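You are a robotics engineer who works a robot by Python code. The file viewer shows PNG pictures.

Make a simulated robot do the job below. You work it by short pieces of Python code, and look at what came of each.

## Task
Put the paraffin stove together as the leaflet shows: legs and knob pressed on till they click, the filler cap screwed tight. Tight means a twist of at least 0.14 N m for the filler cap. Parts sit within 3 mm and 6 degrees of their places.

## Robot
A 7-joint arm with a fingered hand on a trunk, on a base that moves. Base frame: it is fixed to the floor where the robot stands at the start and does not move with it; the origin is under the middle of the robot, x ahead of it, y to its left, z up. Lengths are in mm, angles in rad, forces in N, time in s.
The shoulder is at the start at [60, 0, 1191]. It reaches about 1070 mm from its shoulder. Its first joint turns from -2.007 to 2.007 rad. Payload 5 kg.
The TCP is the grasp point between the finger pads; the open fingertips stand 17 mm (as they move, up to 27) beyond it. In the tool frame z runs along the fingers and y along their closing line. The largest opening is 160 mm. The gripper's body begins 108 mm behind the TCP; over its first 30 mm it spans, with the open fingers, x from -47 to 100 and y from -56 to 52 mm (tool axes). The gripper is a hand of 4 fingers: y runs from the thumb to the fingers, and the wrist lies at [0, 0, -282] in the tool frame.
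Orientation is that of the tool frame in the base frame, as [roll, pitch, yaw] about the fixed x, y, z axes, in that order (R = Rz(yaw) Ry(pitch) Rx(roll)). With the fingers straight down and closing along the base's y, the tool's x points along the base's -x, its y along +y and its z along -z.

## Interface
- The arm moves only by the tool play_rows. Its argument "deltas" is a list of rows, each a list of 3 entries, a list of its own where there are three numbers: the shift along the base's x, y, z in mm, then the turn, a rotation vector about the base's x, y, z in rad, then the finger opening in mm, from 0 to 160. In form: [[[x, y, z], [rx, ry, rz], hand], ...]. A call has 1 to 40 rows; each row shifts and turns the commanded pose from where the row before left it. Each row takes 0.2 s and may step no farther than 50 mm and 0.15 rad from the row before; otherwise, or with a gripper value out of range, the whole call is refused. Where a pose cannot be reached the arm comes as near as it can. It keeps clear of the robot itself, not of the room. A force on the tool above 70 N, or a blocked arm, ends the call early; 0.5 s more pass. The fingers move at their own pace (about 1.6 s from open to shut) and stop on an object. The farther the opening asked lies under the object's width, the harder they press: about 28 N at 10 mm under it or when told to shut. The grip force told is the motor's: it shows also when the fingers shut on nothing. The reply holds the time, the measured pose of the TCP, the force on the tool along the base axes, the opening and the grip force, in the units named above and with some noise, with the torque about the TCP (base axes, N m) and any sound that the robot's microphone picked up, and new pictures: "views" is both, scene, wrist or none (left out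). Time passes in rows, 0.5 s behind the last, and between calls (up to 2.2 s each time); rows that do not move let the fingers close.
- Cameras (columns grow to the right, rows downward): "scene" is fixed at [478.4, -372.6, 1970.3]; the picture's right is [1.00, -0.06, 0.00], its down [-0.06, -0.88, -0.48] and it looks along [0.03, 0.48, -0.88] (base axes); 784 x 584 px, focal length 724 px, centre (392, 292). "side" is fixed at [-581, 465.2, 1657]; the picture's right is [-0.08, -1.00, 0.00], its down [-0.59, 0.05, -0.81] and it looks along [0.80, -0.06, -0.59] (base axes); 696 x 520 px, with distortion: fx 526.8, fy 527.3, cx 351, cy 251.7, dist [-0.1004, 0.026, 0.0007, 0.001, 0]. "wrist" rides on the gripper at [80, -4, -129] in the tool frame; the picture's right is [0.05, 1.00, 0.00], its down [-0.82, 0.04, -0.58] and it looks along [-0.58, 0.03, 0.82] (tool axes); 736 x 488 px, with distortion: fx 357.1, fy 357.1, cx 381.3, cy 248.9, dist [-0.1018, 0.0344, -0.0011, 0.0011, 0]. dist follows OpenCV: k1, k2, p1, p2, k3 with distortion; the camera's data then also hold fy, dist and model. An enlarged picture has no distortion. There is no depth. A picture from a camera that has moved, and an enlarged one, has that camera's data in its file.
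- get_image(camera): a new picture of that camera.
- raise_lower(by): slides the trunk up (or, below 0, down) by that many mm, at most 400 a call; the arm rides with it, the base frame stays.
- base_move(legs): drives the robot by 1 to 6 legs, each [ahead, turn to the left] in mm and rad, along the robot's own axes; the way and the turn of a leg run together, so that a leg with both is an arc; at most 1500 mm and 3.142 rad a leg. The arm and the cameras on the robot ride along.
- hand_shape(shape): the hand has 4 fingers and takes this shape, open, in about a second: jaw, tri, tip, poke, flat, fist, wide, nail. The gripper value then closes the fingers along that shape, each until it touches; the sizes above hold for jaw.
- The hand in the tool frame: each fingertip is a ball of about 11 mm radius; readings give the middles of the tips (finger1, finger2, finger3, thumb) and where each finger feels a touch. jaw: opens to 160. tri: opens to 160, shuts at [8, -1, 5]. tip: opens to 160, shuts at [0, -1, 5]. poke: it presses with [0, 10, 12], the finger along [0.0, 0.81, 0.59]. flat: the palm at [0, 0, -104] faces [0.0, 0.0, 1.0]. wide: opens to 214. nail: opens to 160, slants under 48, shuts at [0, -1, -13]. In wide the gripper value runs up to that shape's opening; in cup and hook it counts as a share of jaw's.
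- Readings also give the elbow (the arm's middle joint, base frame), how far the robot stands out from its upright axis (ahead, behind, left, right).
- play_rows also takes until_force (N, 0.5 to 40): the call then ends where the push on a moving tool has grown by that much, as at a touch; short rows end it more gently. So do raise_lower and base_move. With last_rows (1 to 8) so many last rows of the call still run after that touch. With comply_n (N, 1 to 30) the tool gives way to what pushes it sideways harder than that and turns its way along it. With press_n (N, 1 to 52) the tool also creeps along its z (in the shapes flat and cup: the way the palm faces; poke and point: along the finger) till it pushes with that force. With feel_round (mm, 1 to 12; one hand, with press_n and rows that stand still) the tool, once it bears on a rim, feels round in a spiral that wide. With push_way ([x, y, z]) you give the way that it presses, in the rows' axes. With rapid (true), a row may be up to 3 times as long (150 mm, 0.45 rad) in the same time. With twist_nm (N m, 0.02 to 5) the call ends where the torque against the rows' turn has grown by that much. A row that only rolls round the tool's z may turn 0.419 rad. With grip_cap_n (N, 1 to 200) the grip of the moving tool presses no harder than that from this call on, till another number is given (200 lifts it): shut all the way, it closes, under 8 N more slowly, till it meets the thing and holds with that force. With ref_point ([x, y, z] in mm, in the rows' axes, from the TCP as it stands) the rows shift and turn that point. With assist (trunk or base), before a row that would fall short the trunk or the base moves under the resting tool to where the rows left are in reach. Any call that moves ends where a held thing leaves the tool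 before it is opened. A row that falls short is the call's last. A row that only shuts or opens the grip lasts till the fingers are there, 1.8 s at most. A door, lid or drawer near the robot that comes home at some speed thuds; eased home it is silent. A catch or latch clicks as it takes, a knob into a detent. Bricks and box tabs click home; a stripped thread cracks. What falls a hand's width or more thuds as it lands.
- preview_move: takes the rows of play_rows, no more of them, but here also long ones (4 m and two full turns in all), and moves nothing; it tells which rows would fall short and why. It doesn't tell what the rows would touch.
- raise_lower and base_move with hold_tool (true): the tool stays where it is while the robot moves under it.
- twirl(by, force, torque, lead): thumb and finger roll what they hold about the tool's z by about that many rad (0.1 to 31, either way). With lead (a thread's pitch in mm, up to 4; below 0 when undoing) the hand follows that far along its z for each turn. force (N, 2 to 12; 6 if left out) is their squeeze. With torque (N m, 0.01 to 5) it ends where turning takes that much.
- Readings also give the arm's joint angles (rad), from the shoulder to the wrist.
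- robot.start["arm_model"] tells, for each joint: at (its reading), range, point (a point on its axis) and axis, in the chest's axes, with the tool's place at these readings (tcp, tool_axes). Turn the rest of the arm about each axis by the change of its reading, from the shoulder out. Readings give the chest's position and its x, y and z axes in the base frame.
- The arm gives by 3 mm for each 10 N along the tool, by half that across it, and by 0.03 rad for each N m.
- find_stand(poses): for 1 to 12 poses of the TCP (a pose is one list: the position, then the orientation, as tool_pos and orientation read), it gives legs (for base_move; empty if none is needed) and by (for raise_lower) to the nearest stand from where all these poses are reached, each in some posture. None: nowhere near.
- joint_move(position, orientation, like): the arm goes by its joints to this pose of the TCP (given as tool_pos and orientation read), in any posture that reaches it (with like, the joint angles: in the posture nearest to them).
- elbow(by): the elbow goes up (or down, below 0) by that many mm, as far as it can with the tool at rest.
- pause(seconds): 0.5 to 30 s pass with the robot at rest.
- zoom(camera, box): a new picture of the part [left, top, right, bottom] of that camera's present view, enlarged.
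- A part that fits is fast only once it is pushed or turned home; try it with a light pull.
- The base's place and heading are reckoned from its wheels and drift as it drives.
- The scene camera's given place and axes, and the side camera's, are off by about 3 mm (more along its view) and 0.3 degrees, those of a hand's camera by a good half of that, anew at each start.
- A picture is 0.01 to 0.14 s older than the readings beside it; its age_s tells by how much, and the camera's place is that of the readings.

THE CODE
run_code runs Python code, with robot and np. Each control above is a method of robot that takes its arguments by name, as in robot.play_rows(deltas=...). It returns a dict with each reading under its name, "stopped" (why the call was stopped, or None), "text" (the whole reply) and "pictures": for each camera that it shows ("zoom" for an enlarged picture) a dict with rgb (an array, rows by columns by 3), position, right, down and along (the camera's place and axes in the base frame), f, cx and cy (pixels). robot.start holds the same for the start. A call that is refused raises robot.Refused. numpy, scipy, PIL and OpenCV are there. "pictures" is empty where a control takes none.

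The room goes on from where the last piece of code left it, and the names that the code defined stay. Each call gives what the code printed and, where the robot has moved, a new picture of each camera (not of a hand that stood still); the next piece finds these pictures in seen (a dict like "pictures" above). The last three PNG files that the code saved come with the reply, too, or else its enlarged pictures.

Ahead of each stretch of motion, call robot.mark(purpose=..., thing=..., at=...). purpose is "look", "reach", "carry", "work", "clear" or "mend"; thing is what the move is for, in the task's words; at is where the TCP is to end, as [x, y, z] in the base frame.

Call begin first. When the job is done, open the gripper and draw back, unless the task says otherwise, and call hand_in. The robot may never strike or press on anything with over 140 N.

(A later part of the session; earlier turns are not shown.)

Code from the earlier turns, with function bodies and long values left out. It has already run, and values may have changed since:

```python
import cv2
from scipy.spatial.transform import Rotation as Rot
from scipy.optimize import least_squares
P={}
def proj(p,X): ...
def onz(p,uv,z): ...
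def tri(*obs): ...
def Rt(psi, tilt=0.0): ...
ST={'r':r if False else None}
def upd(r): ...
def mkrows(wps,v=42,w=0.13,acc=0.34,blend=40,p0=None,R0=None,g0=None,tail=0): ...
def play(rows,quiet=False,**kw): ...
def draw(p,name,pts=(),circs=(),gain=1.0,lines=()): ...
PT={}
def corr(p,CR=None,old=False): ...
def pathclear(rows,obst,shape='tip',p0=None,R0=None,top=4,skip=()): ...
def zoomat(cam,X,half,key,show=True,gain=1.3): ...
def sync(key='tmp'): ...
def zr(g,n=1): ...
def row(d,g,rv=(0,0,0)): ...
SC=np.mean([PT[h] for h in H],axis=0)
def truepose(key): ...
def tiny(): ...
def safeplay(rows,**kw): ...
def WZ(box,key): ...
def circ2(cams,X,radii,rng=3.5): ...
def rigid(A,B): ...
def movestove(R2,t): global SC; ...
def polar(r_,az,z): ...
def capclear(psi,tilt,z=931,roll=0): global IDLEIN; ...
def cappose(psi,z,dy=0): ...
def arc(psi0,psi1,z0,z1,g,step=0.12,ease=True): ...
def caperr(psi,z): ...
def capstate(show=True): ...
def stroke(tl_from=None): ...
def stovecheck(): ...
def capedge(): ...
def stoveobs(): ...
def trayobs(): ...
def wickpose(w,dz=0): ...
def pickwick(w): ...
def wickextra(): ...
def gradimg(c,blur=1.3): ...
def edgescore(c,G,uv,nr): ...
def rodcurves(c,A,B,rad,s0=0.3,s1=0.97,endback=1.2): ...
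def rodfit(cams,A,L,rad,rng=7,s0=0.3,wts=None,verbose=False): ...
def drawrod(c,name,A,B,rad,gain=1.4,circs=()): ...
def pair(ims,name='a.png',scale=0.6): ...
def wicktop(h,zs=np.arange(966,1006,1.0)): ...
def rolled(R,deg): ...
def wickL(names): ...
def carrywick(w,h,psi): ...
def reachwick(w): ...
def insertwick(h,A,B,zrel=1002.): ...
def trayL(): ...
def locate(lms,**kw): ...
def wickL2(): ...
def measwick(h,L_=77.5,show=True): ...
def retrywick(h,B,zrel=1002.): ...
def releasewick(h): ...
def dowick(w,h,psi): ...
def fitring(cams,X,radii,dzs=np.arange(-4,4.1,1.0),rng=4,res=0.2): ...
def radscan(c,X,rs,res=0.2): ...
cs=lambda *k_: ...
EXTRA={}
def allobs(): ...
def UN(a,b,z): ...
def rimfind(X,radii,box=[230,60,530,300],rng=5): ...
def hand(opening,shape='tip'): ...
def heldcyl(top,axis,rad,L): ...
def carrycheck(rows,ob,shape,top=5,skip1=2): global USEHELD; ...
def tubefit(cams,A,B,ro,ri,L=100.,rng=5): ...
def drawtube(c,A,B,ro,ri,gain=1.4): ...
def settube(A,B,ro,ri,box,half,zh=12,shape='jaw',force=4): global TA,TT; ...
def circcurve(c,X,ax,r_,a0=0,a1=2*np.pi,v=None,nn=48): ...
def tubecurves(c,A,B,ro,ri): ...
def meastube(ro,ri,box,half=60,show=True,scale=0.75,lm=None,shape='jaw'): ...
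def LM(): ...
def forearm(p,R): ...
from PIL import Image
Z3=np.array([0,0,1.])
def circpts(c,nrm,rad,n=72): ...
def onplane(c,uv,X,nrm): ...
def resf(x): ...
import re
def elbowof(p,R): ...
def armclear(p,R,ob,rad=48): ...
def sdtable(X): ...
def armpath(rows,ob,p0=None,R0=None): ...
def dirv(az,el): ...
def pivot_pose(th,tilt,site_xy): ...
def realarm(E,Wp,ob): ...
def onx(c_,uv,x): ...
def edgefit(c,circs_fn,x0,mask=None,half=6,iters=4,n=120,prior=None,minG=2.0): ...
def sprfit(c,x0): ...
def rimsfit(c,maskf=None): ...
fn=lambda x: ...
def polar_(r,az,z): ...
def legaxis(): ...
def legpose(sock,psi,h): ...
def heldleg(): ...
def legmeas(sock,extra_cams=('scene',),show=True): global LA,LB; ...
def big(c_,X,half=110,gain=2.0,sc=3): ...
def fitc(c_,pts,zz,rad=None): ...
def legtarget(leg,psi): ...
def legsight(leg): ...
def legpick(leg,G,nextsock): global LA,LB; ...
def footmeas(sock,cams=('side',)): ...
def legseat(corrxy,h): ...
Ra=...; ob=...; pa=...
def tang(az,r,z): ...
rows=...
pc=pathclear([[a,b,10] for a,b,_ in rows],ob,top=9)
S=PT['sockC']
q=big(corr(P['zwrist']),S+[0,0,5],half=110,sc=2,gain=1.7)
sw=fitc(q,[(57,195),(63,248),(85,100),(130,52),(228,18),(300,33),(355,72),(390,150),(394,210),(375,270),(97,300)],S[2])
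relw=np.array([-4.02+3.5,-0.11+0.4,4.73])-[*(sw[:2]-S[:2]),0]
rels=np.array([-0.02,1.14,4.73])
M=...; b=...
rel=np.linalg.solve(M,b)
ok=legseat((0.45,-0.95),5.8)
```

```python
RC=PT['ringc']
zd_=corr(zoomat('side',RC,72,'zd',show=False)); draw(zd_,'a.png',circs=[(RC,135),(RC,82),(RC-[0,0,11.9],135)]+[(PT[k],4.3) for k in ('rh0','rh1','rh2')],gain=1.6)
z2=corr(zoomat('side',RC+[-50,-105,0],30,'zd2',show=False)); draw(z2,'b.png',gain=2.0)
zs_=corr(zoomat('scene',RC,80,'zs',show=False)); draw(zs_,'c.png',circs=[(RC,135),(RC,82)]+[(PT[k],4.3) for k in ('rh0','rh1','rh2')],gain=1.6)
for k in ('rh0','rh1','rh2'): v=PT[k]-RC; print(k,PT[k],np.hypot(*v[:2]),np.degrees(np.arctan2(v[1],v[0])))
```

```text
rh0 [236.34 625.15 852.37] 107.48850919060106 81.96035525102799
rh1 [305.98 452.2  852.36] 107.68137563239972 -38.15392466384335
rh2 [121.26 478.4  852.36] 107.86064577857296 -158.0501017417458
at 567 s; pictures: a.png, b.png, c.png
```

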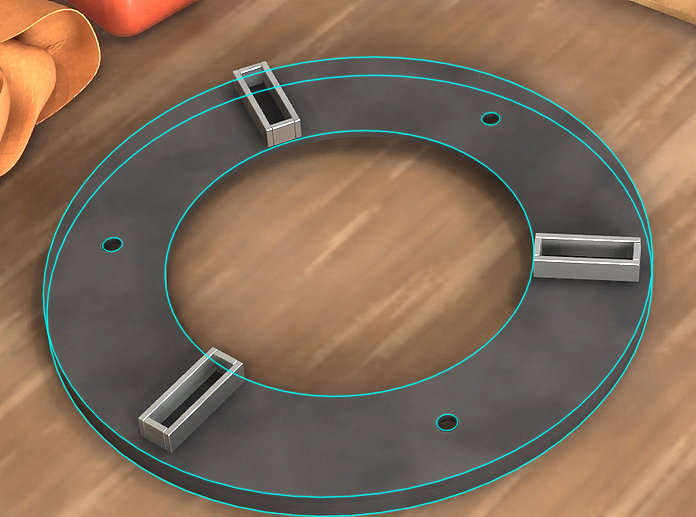

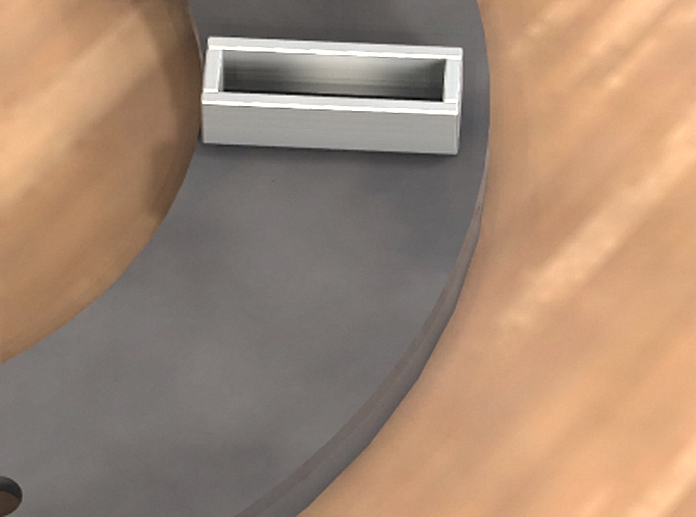

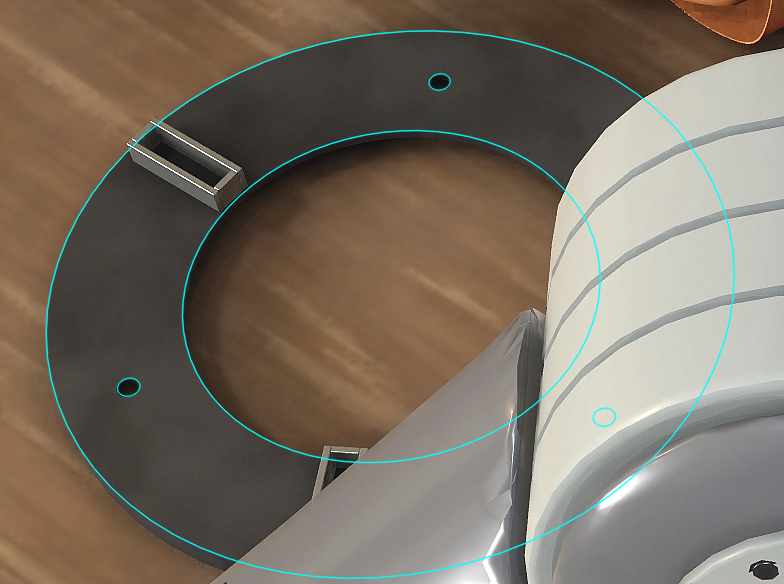

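```python
def rp(r_,az,z,C0=None):
    C0=RC if C0 is None else C0; return np.array([C0[0]+r_*np.cos(np.radians(az)),C0[1]+r_*np.sin(np.radians(az)),z])
def boxlines(az,r0,r1,w,z0,z1,C0=None):
    e=dirv(az,0); t=np.cross(Z3,e); C0=RC if C0 is None else C0; L=[]
    for z in (z0,z1): L.append([C0*[1,1,0]+e*a+t*b+[0,0,z] for a,b in ((r0,-w/2),(r1,-w/2),(r1,w/2),(r0,w/2),(r0,-w/2))])
    return L
za=corr(zoomat('side',rp(100,142,856),24,'zd',show=False)); zb=corr(zoomat('scene',rp(100,142,856),30,'zs',show=False)); zc=corr(zoomat('side',rp(100,22,856),24,'zd2',show=False))
draw(za,'a.png',gain=1.7); draw(zb,'b.png',gain=2.0); draw(zc,'c.png',gain=1.7)
```

```text
at 567 s; pictures: a.png, b.png, c.png
```

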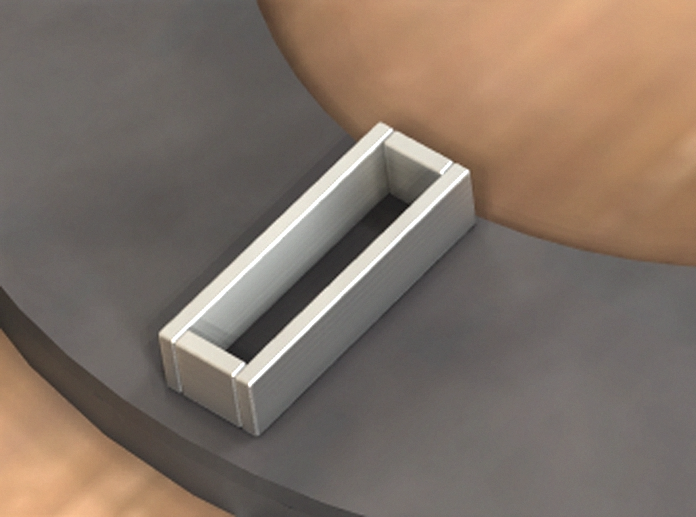

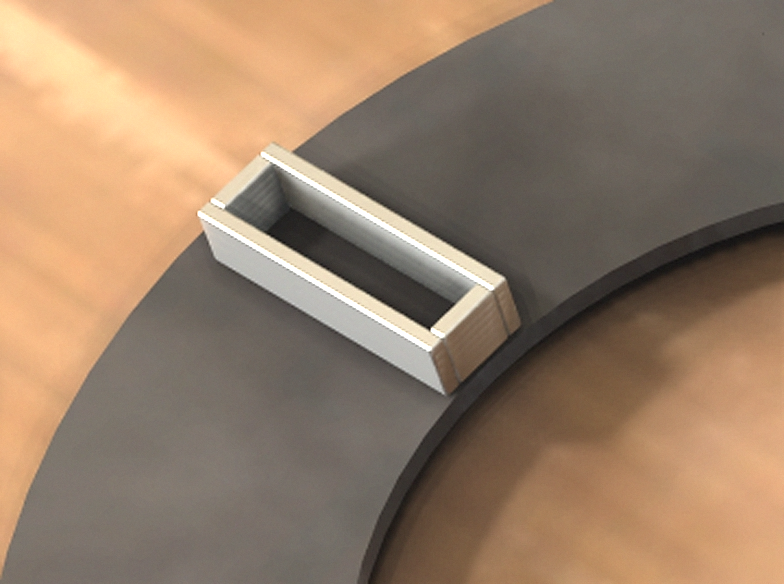

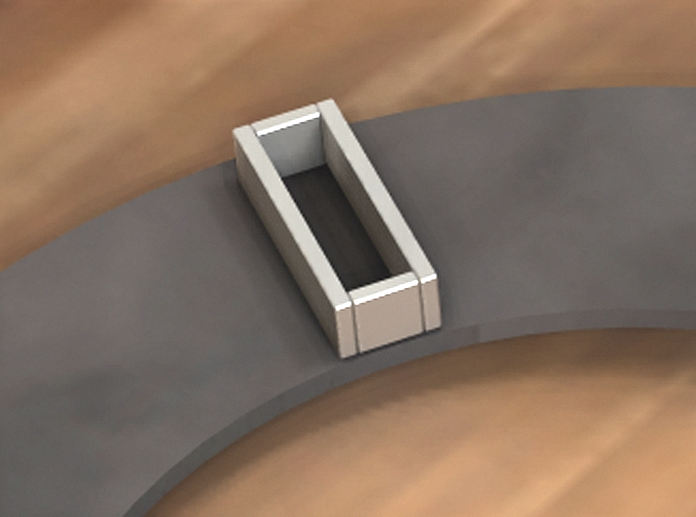

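```python
e=dirv(141.9,0); t=np.cross(Z3,e)
def loc(X): v=X-RC*[1,1,0]; return np.round([v@e,v@t,X[2]],1)
for nm,a,b in (('top outer 1',(158,334),(273,142)),('top outer 2',(249,383),(197,213)),('top inner 1',(381,122),(507,279)),('top inner 2',(470,171),(432,349)),('bot inner 2',(476,224),(446,395)),('bot outer 2',(257,436),(215,258)),('slot in 2',(440,176),(440,330)),('slot out 1',(185,332),(275,166))):
    X,err=tri((za,a),(zb,b)); print(nm,loc(X),err)
# plate thickness from the inner wall
for c_,top,bot in ((zb,(640,256),(647,270)),(zc,(600,309),(601,328)),(zc,(300,383),(303,401))):
    X=onz(c_,top,851.9); print('R',np.hypot(*(X-RC)[:2]).round(1),[(dz,round(float(np.hypot(*(onz(c_,bot,851.9-dz)-RC)[:2])),1)) for dz in (3,4,5)])
```

```text
top outer 1 [129.3  -8.2 862.7] [0.01, 0.01]
top outer 2 [129.1   8.6 863.1] [0.17, 0.17]
top inner 1 [ 82.4  -8.2 862.6] [0.04, 0.04]
top inner 2 [ 82.6   8.3 862.7] [0.13, 0.13]
bot inner 2 [ 82.9   8.5 852.1] [0.09, 0.09]
bot outer 2 [129.3   8.6 852.4] [0.02, 0.02]
slot in 2 [ 84.8   4.5 861.5] [0.24, 0.24]
slot out 1 [126.6  -5.5 862. ] [0.26, 0.26]
R 81.9 [(3, 81.5), (4, 82.3), (5, 83.2)]
R 82.2 [(3, 81.1), (4, 82.1), (5, 83.2)]
R 82.2 [(3, 81.4), (4, 82.4), (5, 83.3)]
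at 567 s; pictures: none, as the robot has not moved
```

```python
HELD=None; IDLEIN=False; sync()
EXTRA['legC']=(PT['sockC'].copy(),7,905,1074); p0=ST['p'].copy()
robot.mark(purpose='clear',thing='leg',at=[float(x) for x in p0+[0,0,60]])
rows0=[row([0,0,-1],26),row([0,0,0],30)]+mkrows([(p0+[0,0,40],None,32),(p0+[-4,4,66],None,50)],g0=30,v=22,acc=0.5,blend=10)
r=play(rows0,quiet=True)
r=upd(robot.hand_shape(shape='jaw')); ST['g']=160; sync()
GAZ=-98.1
Rr=rolled(Rt(GAZ-90,0),4.2)
pr=rp(107.8,GAZ,856.9)-Rr@np.array([0,-1,5.2]); ph=pr+[0,0,36]
ob=allobs(); ob.pop('ring')
rows=mkrows([(UN(430,470,1122),None,120),(UN(60,440,1040),Rr,76),(ph+[10,-8,45],Rr,72),(ph,Rr,72)],v=45,acc=0.34,blend=70)
pc=pathclear(rows,ob,shape='jaw',top=6); print(len(rows),pc,armpath(rows,ob),pr)
# pins, seen by both fixed cameras
for nm in 'ABC':
    X0=PT['sock'+nm]*[1,1,0]+[0,0,1066]
    zoomat('side',X0,12,'pd'+nm,show=False); zoomat('scene',X0,18,'ps'+nm,show=False)
tiny()
im=[np.concatenate([cv2.resize(np.clip(P[k+nm]['rgb']*1.4,0,255).astype(np.uint8),(348,260)) for nm in 'ABC'],1) for k in ('pd','ps')]
Image.fromarray(np.concatenate(im,0)).save('pins.png')
```

```text
22 [(27.9, 5, 'f1', 'sprH'), (30.7, 4, 'f2', 'sprH'), (37.7, 21, 'f1', 'table'), (37.7, 21, 'f2', 'table'), (37.7, 21, 'f3', 'table'), (38.4, 6, 'f1', 'casingS')] ('L', 366, 666, 'clear', (67.5, 'shelf'), 'ang', 27) [205.92 410.63 862.01]
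at 571 s; pictures: scene, wrist, side, t.png, pins.png
```

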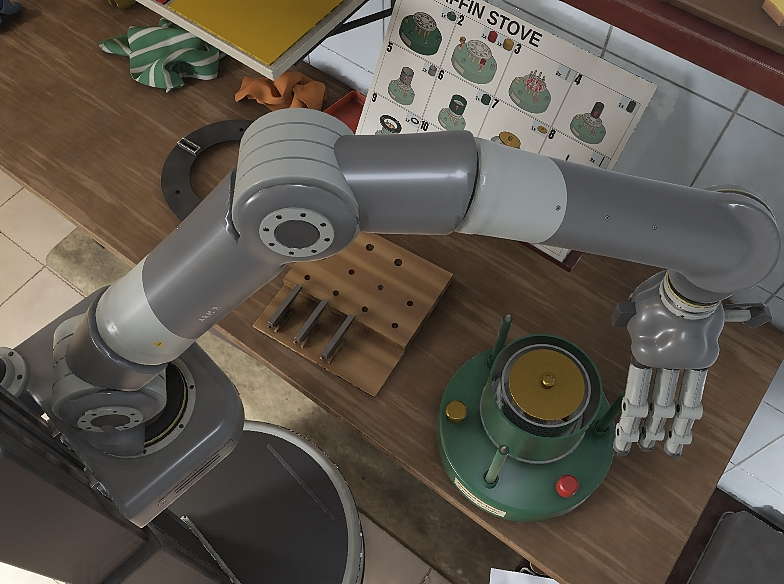

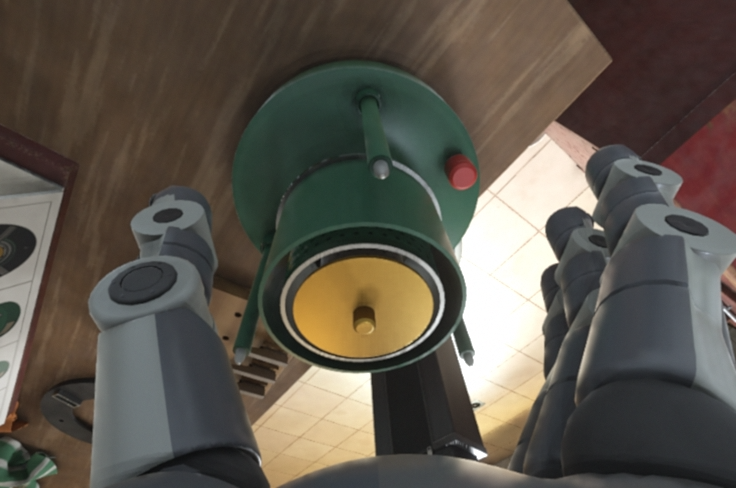

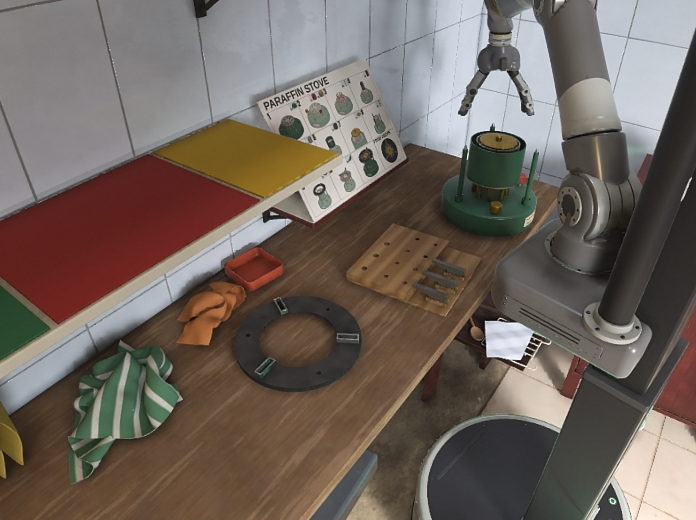

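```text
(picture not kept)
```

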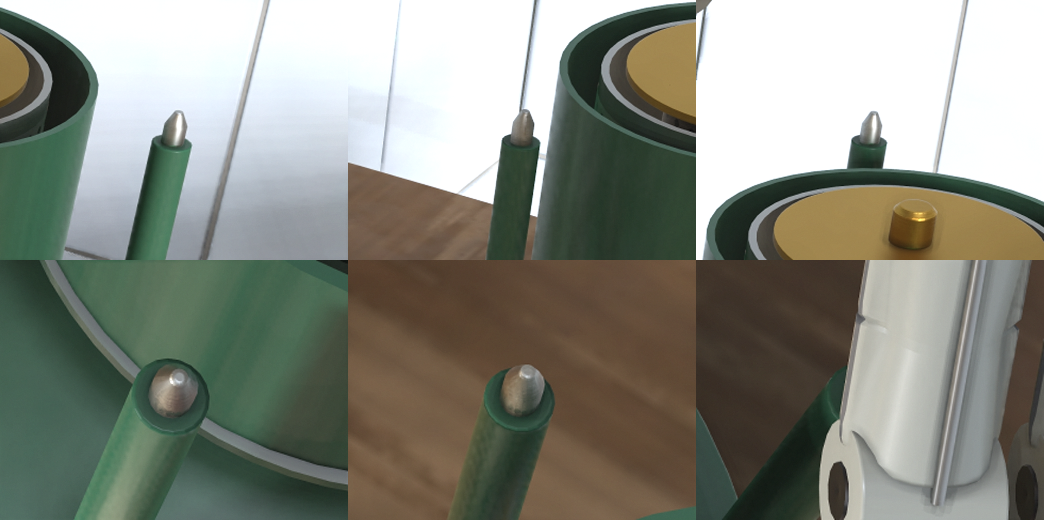

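```python
robot.mark(purpose='reach',thing='top ring',at=[float(x) for x in pr])
r=play(rows,grip_cap_n=26); print(r['elbow'])
sync()
cw=WZ([60,0,736,400],'w11')
draw(cw,'w2.png',circs=[(RC,135),(RC,82)]+[(PT[k],4.3) for k in ('rh0','rh1','rh2')],lines=boxlines(GAZ,82.5,129.3,16.6,852,862.9),gain=1.5)
for nm in 'ABC':
    X0=PT['sock'+nm]*[1,1,0]+[0,0,1066]
    zoomat('side',X0,12,'pd'+nm,show=False); zoomat('scene',X0,18,'ps'+nm,show=False)
im=[np.concatenate([cv2.resize(np.clip(P[k+nm]['rgb']*1.4,0,255).astype(np.uint8),(348,260)) for nm in 'ABC'],1) for k in ('pd','ps')]
Image.fromarray(np.concatenate(im,0)).save('pins.png')
```

```text
t 576.8 pos [204.1, 407.8, 897.9] psi 171.7 z [ 0.    0.07 -1.  ] F [0.0, -0.2, 0.5] M [-0.03, 0.0, 0.01] w 73.0 ff 0.2 stop None
    fingertips: [[30.0, 46.9, 5.8], [0.0, 47.3, 5.8], [-30.0, 47.0, 6.8], [0.0, -49.3, 3.7]]
    joint angles: [-0.895, 0.48, -0.115, 2.21, 0.026, 0.447, 2.972]
    joints allow a turn about the tool's z of: [1.222, -6.283]
    stops so far: 1
[169.1, 181.6, 1516.4]
at 577 s; pictures: scene, wrist, side, w2.png, pins.png
```

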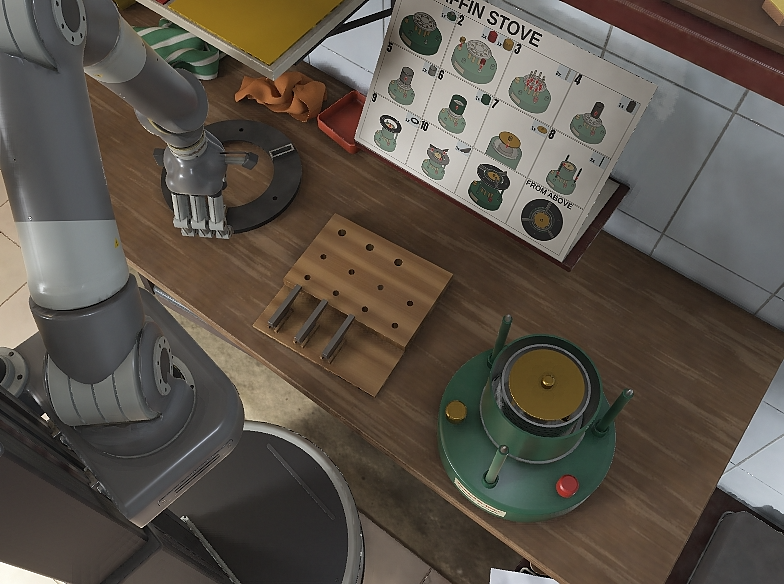

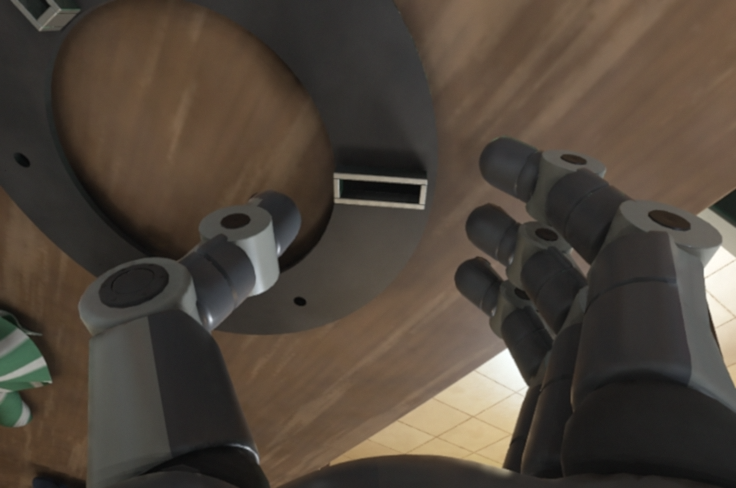

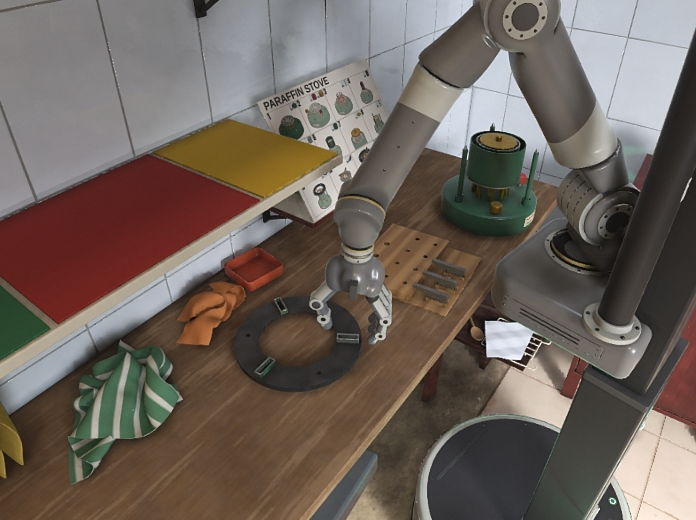

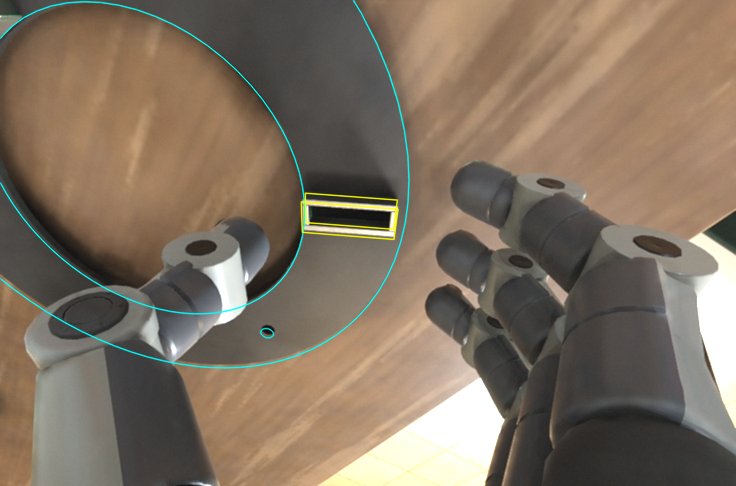

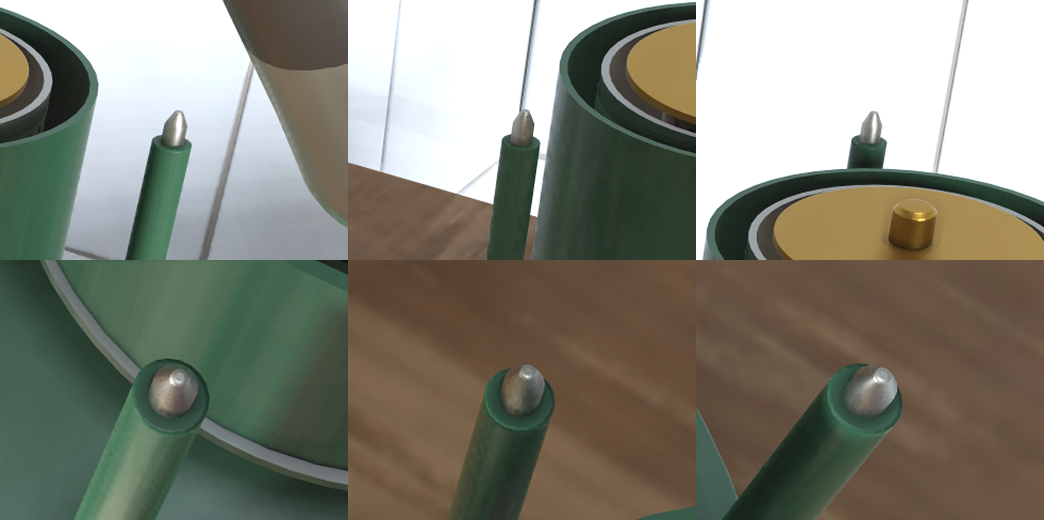

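```python
PIN={}
for nm,a,b in (('A',(179,112),(178,378-260)),('B',(525-348,111),(528-348,372-260)),('C',(873-696,112),(881-696,375-260))):
    cd,cs__=corr(P['pd'+nm]),corr(P['ps'+nm]); f=lambda c_,uv:(uv[0]*c_['rgb'].shape[1]/348,uv[1]*c_['rgb'].shape[0]/260)
    X,err=tri((cd,f(cd,a)),(cs__,f(cs__,b))); PIN[nm]=X; v=X-SC; print(nm,X.round(2),err,'off socket',(X-PT['sock'+nm])[:2].round(2),np.hypot(*v[:2]).round(1),np.degrees(np.arctan2(v[1],v[0])).round(2))
PC=np.mean(list(PIN.values()),0); print(PC)
# ring model in its own frame: x toward the gripped box, z up, origin at plate top centre
def ringcurves(n=90):
    a=np.linspace(0,2*np.pi,n,endpoint=False); o={}
    o['out']=np.stack([135*np.cos(a),135*np.sin(a),0*a],1); o['in']=np.stack([82*np.cos(a),82*np.sin(a),0*a],1)
    b=np.linspace(0,2*np.pi,20,endpoint=False)
    for k,az_ in enumerate((60,180,300)): o['h%d'%k]=108*dirv(az_,0)+np.stack([4.3*np.cos(b),4.3*np.sin(b),0*b],1)
    for k,az_ in enumerate((0,120,240)):
        e=dirv(az_,0);t=np.cross(Z3,e); pts=[]
        cs4=[(82.7,-8.2),(129.2,-8.2),(129.2,8.2),(82.7,8.2),(82.7,-8.2)]
        for (a0,b0),(a1,b1) in zip(cs4[:-1],cs4[1:]):
            m=10 if a0!=a1 else 5
            pts+=[e*(a0+(a1-a0)*s)+t*(b0+(b1-b0)*s)+Z3*10.8 for s in np.linspace(0.1,0.9,m)]
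        o['b%d'%k]=np.array(pts)
    return o
RCV=ringcurves()
def ringpose(x): return x[:3],Rot.from_rotvec([x[3],x[4],0]).as_matrix()@Rot.from_euler('z',x[5]).as_matrix()
from scipy.ndimage import map_coordinates
def modelfit(cams,curves,posef,x0,halfmm=(3,2,1.2,0.8),prior=None,masks=None,minG=1.5,wts=None):
    gs=[cv2.GaussianBlur(np.sqrt(c_['rgb'].astype(np.float32)),(0,0),0.9) for c_ in cams]; x=np.array(x0,float)
    for hm in halfmm:
        p_,R_=posef(x); obs=[]
        for ci,(c_,g) in enumerate(zip(cams,gs)):
            Hh,Ww=g.shape[:2]
            for nm,Q in curves.items():
                Wd=p_+Q@R_.T; dep=(Wd-c_['position'])@c_['along']
                if dep.min()<20: ok=dep>20
                else: ok=np.ones(len(Q),bool)
                uv=proj(c_,Wd); d1=np.roll(uv,-1,0)-uv; d0=uv-np.roll(uv,1,0)
                if nm[0]=='b':
                    D1=np.roll(Q,-1,0)-Q; D0=Q-np.roll(Q,1,0); ax=lambda D:np.abs(np.einsum('ij,ij->i',D,np.roll(D,-1,0)))/np.linalg.norm(D,axis=1)/np.linalg.norm(np.roll(D,-1,0),axis=1)
                    t=np.where((ax(D1)>0.999)[:,None],d1,d0)
                else: t=d1+d0
                t/=np.linalg.norm(t,axis=1)[:,None]; no=np.stack([t[:,1],-t[:,0]],1)
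                for i in range(len(Q)):
                    if not ok[i] or not(10<uv[i,0]<Ww-10 and 10<uv[i,1]<Hh-10): continue
                    if masks is not None and masks[ci] is not None and not masks[ci](nm,Wd[i],uv[i]): continue
                    sc=c_['f']/dep[i]; half=max(1.5,hm*sc*(0.6 if nm[0]=='b' else 1)); s=np.arange(-half,half+.01,0.25); q=uv[i]-0.5+s[:,None]*no[i]
                    pr=np.stack([map_coordinates(g[...,j],[q[:,1],q[:,0]],order=1) for j in range(3)],1); G=np.linalg.norm(np.gradient(pr,axis=0),axis=1)*40
                    j=G.argmax()
                    if G[j]>minG and 0<j<len(s)-1: obs.append((ci,Q[i],uv[i]+s[j]*no[i],no[i],sc,nm))
        grp=[[o for o in obs if o[0]==ci] for ci in range(len(cams))]
        arr=[(np.array([o[1] for o in g_]),np.array([o[2] for o in g_]),np.array([o[3] for o in g_]),np.array([o[4] for o in g_])) if len(g_)>1 else None for g_ in grp]
        def res(x):
            p_,R_=posef(x); out=[]
            for ci,(c_,A) in enumerate(zip(cams,arr)):
                if A is not None: out.append(np.einsum('ij,ij->i',proj(c_,p_+A[0]@R_.T)-A[1],A[2])/A[3]*(wts[ci] if wts else 1))
            if prior: out.append(np.array(prior(x)))
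            return np.concatenate(out)
        s_=least_squares(res,x,loss='cauchy',f_scale=0.25,x_scale=[1,1,1,.01,.01,.01][:len(x)] if len(x)==6 else 1); x=s_.x
    from collections import Counter
    return x,round(float(np.median(np.abs(s_.fun))),2),dict(Counter((o[0],o[5]) for o in obs))
def drawmodel(c_,name,curves,p_,R_,gain=1.5,pts=()):
    draw(c_,name,lines=[np.vstack([p_+Q@R_.T,(p_+Q@R_.T)[:1]]) for Q in curves.values() if ((p_+Q@R_.T-c_['position'])@c_['along']).min()>15],gain=gain,pts=pts)
def handmask(c_,shape='jaw',marg=3):
    S_=np.concatenate(list(hand(ST['w'],shape).values())); S_=S_[np.hypot(S_[:,0]-85,S_[:,2]+130)>30] if c_['cam']=='wrist' else S_
    Wd=ST['p']+S_[:,:3]@ST['R'].T; o=np.array(c_['position']); V=Wd-o; rr=S_[:,3]+marg
    def m(nm,X,uv):
        d_=X-o; L=np.linalg.norm(d_); d_=d_/L; al=V@d_; pe=np.sqrt(np.maximum((V*V).sum(1)-al*al,0)); return not np.any((pe<rr)&(al>0)&(al<L))
    return m
sync('wfull'); cw=corr(P['wfull'])
x0=[*RC,0,0,np.radians(GAZ)]
xr,e_,cnt=modelfit([cw],RCV,ringpose,x0,masks=[handmask(cw)]); print(xr[:3]-RC,np.degrees(xr[3:]),e_,cnt)
pR,RR=ringpose(xr); drawmodel(cw,'w2.png',RCV,pR,RR)
```

```text
A [ 635.07 -116.63 1073.34] [0.11, 0.11] off socket [-0.32 -0.06] 108.2 -129.61
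B [ 666.26   67.83 1073.57] [0.23, 0.23] off socket [-0.  -0.1] 107.9 110.52
C [ 810.43  -50.98 1073.66] [0.01, 0.01] off socket [-0.17  0.08] 107.8 -9.47
[ 703.92  -33.26 1073.52]
[-0.58  0.43 -0.2 ] [ -0.02  -0.07 -98.03] 0.15 {(0, 'out'): 35, (0, 'in'): 49, (0, 'h1'): 20, (0, 'h2'): 20, (0, 'b0'): 28, (0, 'b1'): 1}
at 577 s; pictures: w2.png
```

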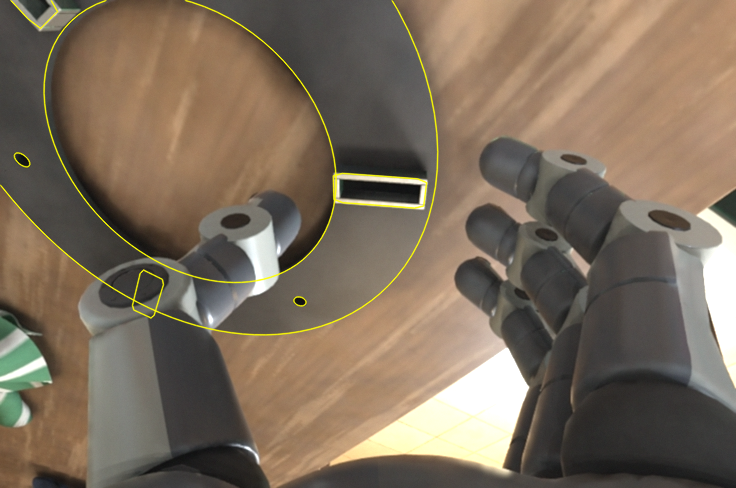

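```python
tgt=pR+RR@np.array([107.8,0,5.0])-Rr@np.array([0,-1,5.2]); dd=tgt-ST['p']; rv=Rot.from_matrix(Rr@ST['R'].T).as_rotvec(); print(dd,rv)
rows=[row([dd[0]/2,dd[1]/2,-11],72,rv/2),row([dd[0]/2,dd[1]/2,-11],69,rv/2)]+[row([0,0,z],68) for z in (-6,-4,-2,-1.5,-1.5,-1.2,-1.2)]
r=play(rows,until_force=2.5)
def ringinhand(x0=None,show='w2.png'):
    sync('wfull'); cw=corr(P['wfull'])
    x,e_,cnt=modelfit([cw],RCV,ringpose,x0,masks=[handmask(cw)],halfmm=(4,2.5,1.2,0.8)); p_,R_=ringpose(x)
    print('ring',p_.round(1),np.degrees(x[3:]).round(2),e_,sum(cnt.values()),'| hand in ring frame: pinch',(R_.T@(ST['p']+ST['R']@np.array([0,-1,5.2])-p_)).round(1))
    ft=np.array(eval(re.search(r'fingertips: (.*)',ST['r']['text']).group(1))); print('tips in ring frame',((ST['p']+ft@ST['R'].T-p_)@R_).round(1).tolist())
    if show: drawmodel(cw,show,RCV,p_,R_)
    return x
xr=ringinhand(xr)
zoomat('side',ST['p']+[0,0,5],34,'zd',gain=1.5)
```

```text
[  0.07   0.67 -35.77] [ 0. -0.  0.]
t 579.4 pos [205.2, 410.4, 861.4] psi 171.8 z [ 0.01  0.07 -1.  ] F [1.4, -0.2, 0.4] M [-0.01, 0.06, 0.01] w 66.8 ff 0.1 stop stopped in row 8: the force on the tool changed by as much as was asked; the commanded pose now lies on the row's line, as far along as the tool got
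    fingertips: [[29.7, 44.2, 6.2], [-0.2, 44.8, 5.9], [-31.0, 43.6, 4.9], [-0.1, -46.2, 4.1]]
    touch: [-, -, [-32.5, 44.4, 19.1], -]
    joint angles: [-0.983, 0.581, -0.208, 2.197, 0.243, 0.368, 2.819]
    joints allow a turn about the tool's z of: [1.222, -6.283]
    stops so far: 1
    stopped in row 8: the force on the tool changed by as much as was asked; the commanded pose now lies on the row's line, as far along as the tool got
ring [219.7 517.9 852.6] [  0.03  -0.14 -98.09] 0.12 128 | hand in ring frame: pinch [107.4   0.6   4.5]
tips in ring frame [[152.5, 30.2, 0.3], [153.0, 0.3, 0.5], [151.8, -30.5, 1.5], [62.4, 0.6, 8.9]]
at 579 s; pictures: scene, wrist, side, w2.png, zd.png
```

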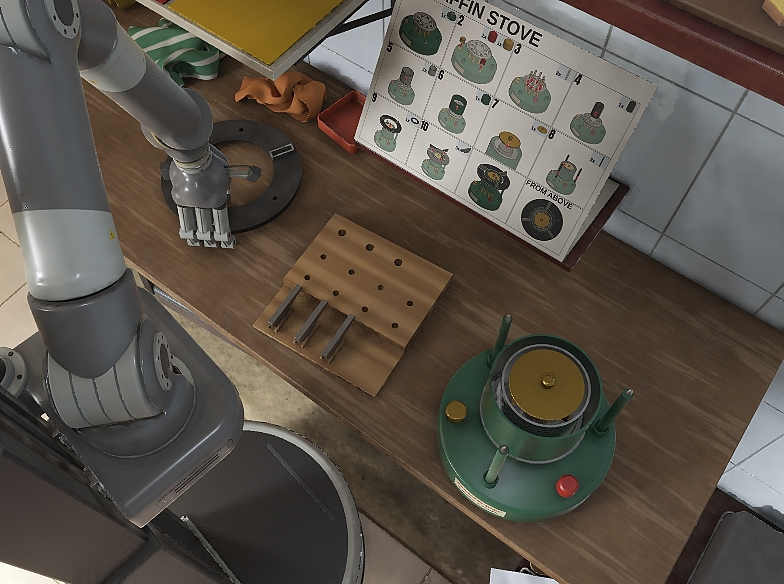

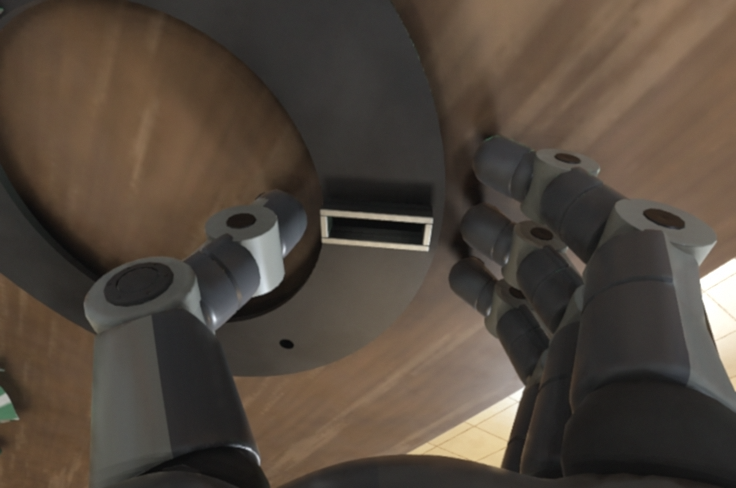

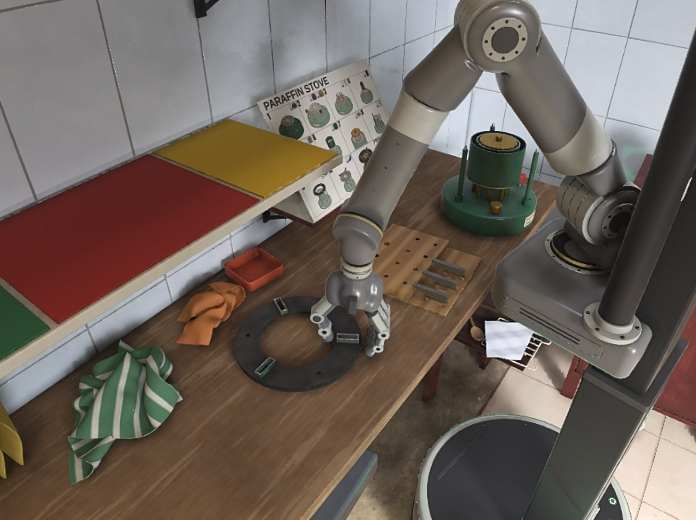

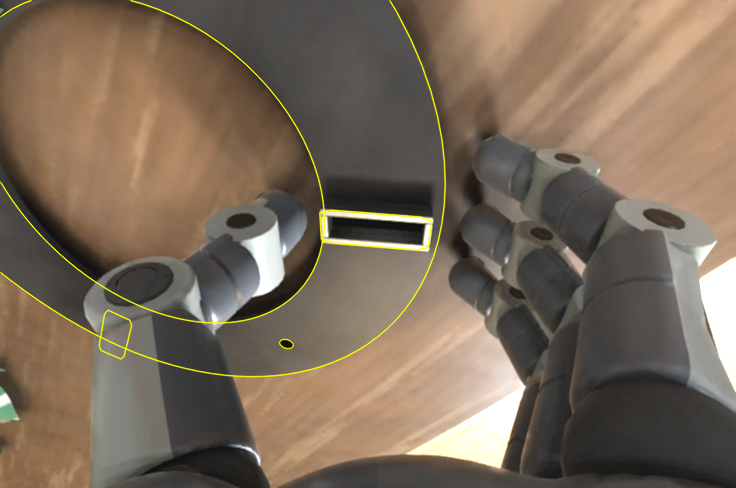

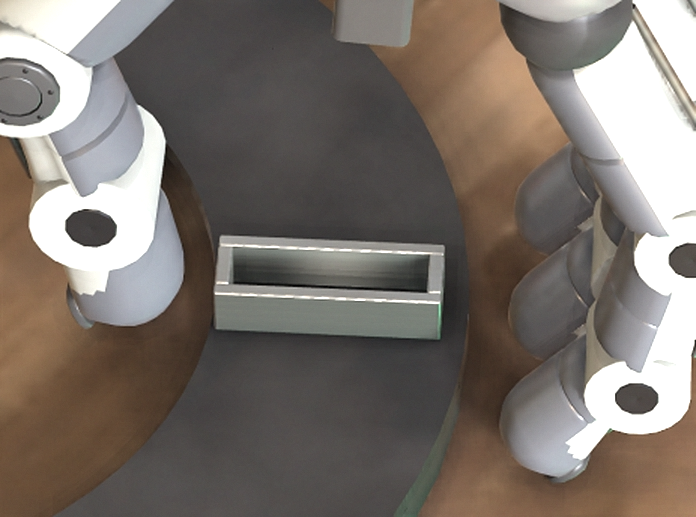

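```python
r=play(zr(0,4),grip_cap_n=24,press_n=2,push_way=[0,0,-1])
xr=ringinhand(xr,show=None)
p0=ST['p'].copy()
robot.mark(purpose='carry',thing='top ring',at=[float(x) for x in polar_(108.8,-69.5,1080)])
r=play(mkrows([(p0+[0,0,20],None,0)],v=5,acc=0.4,tail=2))
xr2=ringinhand(xr+[0,0,18,0,0,0])
zoomat('side',RC+[0,0,15],72,'zd',gain=1.5)
```

```text
t 582.0 pos [205.1, 408.9, 862.0] psi 171.6 z [ 0.02  0.07 -1.  ] F [0.5, -0.1, 0.9] M [-0.14, 0.01, -0.01] w 44.5 ff 24.5 stop None
    mean force: [0.08, -0.24, 1.78]
    fingertips: [[29.1, 29.2, 6.0], [0.5, 33.1, 6.2], [-29.9, 29.9, 5.4], [-0.2, -36.5, 4.3]]
    touch: [[29.3, 20.5, 8.6], [0.0, 24.4, 7.4], [-29.0, 23.1, 8.0], [-0.3, -27.0, 2.9]]
    joint angles: [-0.986, 0.585, -0.209, 2.196, 0.243, 0.372, 2.82]
    joints allow a turn about the tool's z of: [1.222, -6.283]
    stops so far: 1
ring [220.2 518.6 853.1] [ -0.15  -0.08 -98.07] 0.13 118 | hand in ring frame: pinch [108.    0.7   3.5]
tips in ring frame [[138.1, 29.7, 0.7], [142.0, 1.1, 0.2], [138.8, -29.3, 1.1], [72.7, 0.5, 6.8]]
t 583.8 pos [204.8, 409.4, 880.4] psi 171.6 z [ 0.01  0.07 -1.  ] F [-0.2, -0.8, -3.0] M [-0.34, 0.06, 0.02] w 44.5 ff 24.1 stop None
    mean force: [0.24, 0.05, -3.19]
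    fingertips: [[29.1, 29.2, 6.0], [0.5, 33.1, 6.2], [-30.3, 28.7, 5.9], [-0.2, -36.5, 4.3]]
    touch: [[29.2, 20.5, 8.4], [-0.7, 25.2, 6.9], [-28.9, 22.0, 7.0], [0.5, -27.9, 2.5]]
    joint angles: [-1.114, 0.555, -0.354, 2.203, 0.374, 0.445, 2.67]
    joints allow a turn about the tool's z of: [1.222, -6.283]
    stops so far: 1
ring [221.  519.8 868.8] [ -1.13   0.64 -98.26] 0.12 117 | hand in ring frame: pinch [108.1   0.9   4.1]
tips in ring frame [[138.1, 30.0, 0.9], [142.0, 1.4, 0.0], [137.6, -29.4, 0.4], [72.8, 0.7, 8.1]]
at 584 s; pictures: scene, wrist, side, w2.png, zd.png
```

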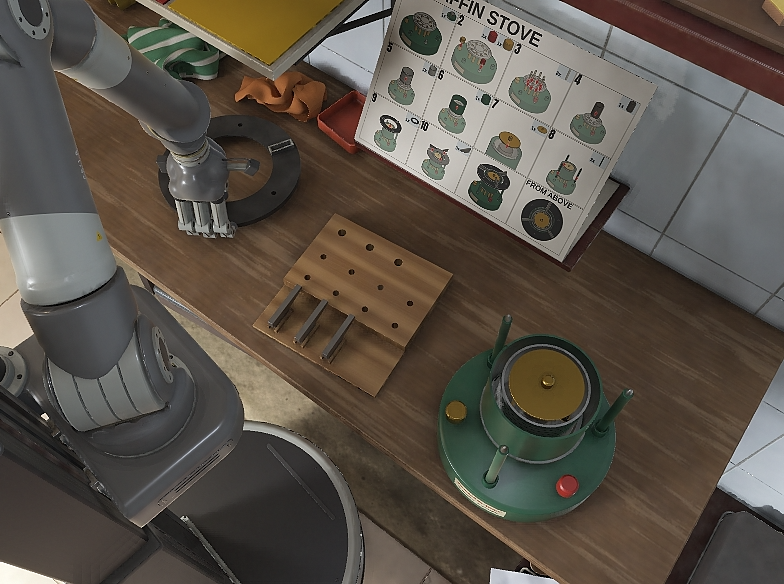

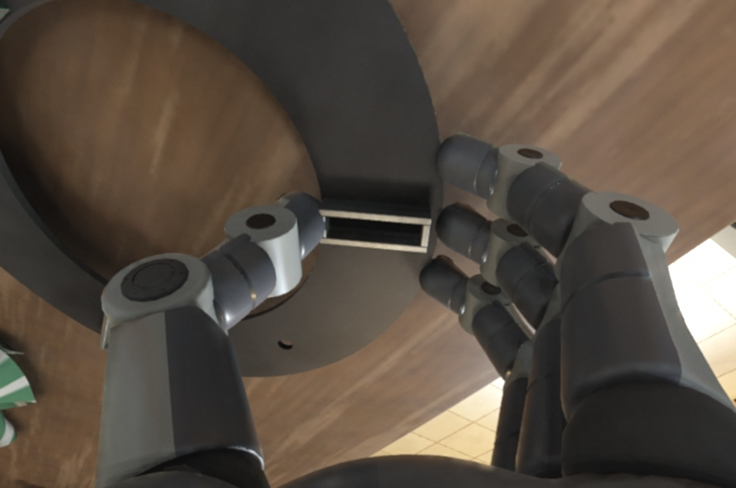

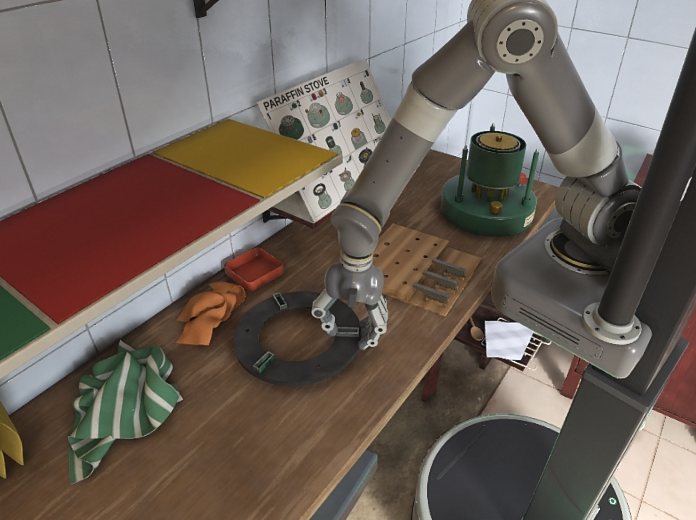

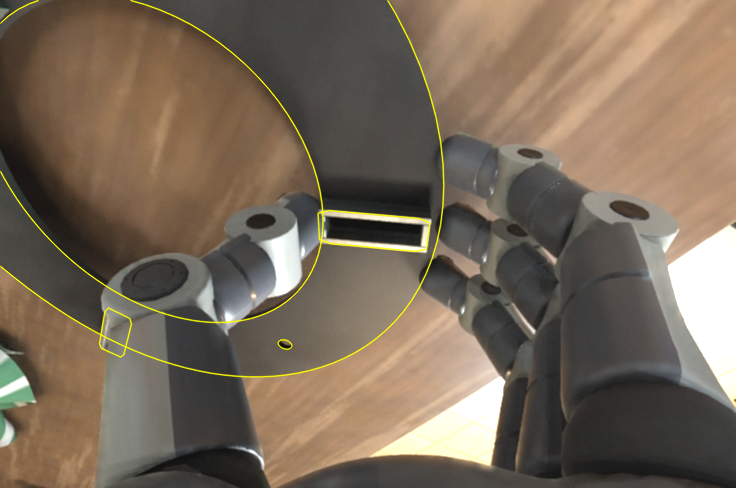

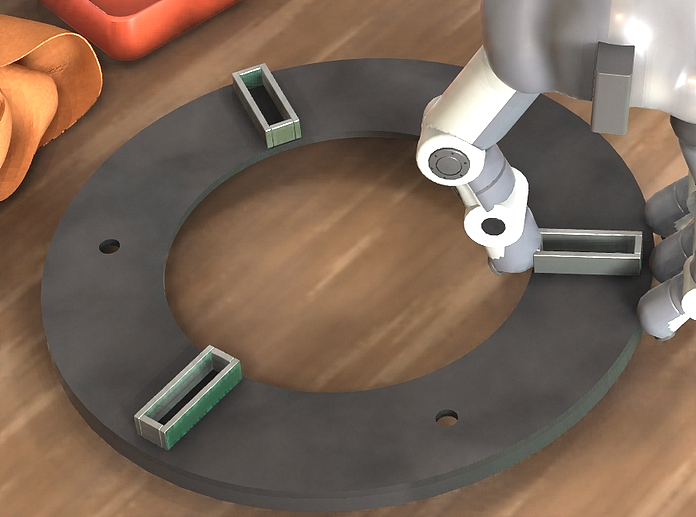

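```python
def setring(x):
    global RP_t,RR_t,HELD
    p_,R_=ringpose(x); RP_t=ST['R'].T@(p_-ST['p']); RR_t=ST['R'].T@R_
    a=np.linspace(0,2*np.pi,48,endpoint=False); pts=[]
    for r_,z_,rad in ((133,-10,2),(133,-2,2),(108,-2,2),(96,-2,2),(120,-2,2),(84,-2,2)):
        pts+=[list(RP_t+RR_t@np.array([r_*np.cos(b),r_*np.sin(b),z_]))+[rad] for b in a]
    HELD=np.array(pts)
setring(xr2)
YAW=-69.52
def handfor(center,yaw_deg,tiltrv=(0,0,0)):
    Rw=Rot.from_rotvec(tiltrv).as_matrix()@Rot.from_euler('z',yaw_deg,degrees=True).as_matrix(); R=Rw@RR_t.T; return np.array(center,float)-R@RP_t,R
pm,Rm_=handfor(UN(25,505,925),-74)
rows=mkrows([(ST['p']+[22,-14,30],None,0),(pm,Rm_,0)],v=24,w=0.06,acc=0.2,blend=25)
USEHELD=True; pc=pathclear([[a,b,53] for a,b,_ in rows],ob,shape='jaw',top=5); print(len(rows),pc,armpath(rows,ob))
pe,Re=handfor(PC*[1,1,0]+[0,0,1073.5+4+12],YAW)
rows2=mkrows([handfor(UN(210,470,1075),YAW)+(0,),handfor(UN(380,445,1112),YAW)+(0,),handfor(PC*[1,1,0]+[0,0,1112],YAW)+(0,),(pe,Re,0)],p0=pm,R0=Rm_,v=28,acc=0.17,blend=50)
pc=pathclear([[a,b,53] for a,b,_ in rows2],ob,shape='jaw',p0=pm,R0=Rm_,top=9); print(len(rows2),pc,armpath(rows2,ob,p0=pm,R0=Rm_),pe); USEHELD=False
print(robot.preview_move(deltas=rows+[[list(map(float,np.sum([r_[0] for r_ in rows2[i:i+2]],axis=0))),list(map(float,np.sum([r_[1] for r_ in rows2[i:i+2]],axis=0))),0] for i in range(0,len(rows2),2)])['text'])
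```

```text
16 [(14.4, 0, 'held', 'table'), (21.3, 0, 'f2', 'table'), (21.3, 0, 'f3', 'table'), (21.4, 0, 'f1', 'table'), (26.5, 0, 'th', 'table')] ('L', 342, 426, 'clear', (62.6, 'shelf'), 'ang', 25)
28 [(11.5, 27, 'held', 'legA'), (11.5, 27, 'held', 'legB'), (11.5, 27, 'held', 'legC'), (17.7, 19, 'held', 'sprH'), (20.2, 27, 'th', 'casingS'), (21.9, 27, 'th', 'outerS'), (22.2, 27, 'held', 'casingS'), (26.6, 16, 'f1', 'casingS'), (28.1, 17, 'held', 'sprS')] ('L', 341, 625, 'clear', (131.4, 'shelf'), 'ang', 27) [ 743.06 -135.58 1098.64]
every row is in reach
fingertips at the last pose, as now bent (base frame): [[781.0, -154.0, 1090.0], [754.0, -169.0, 1089.0], [725.0, -175.0, 1089.0], [730.0, -104.0, 1098.0]]
at 584 s; pictures: scene, wrist, side
```

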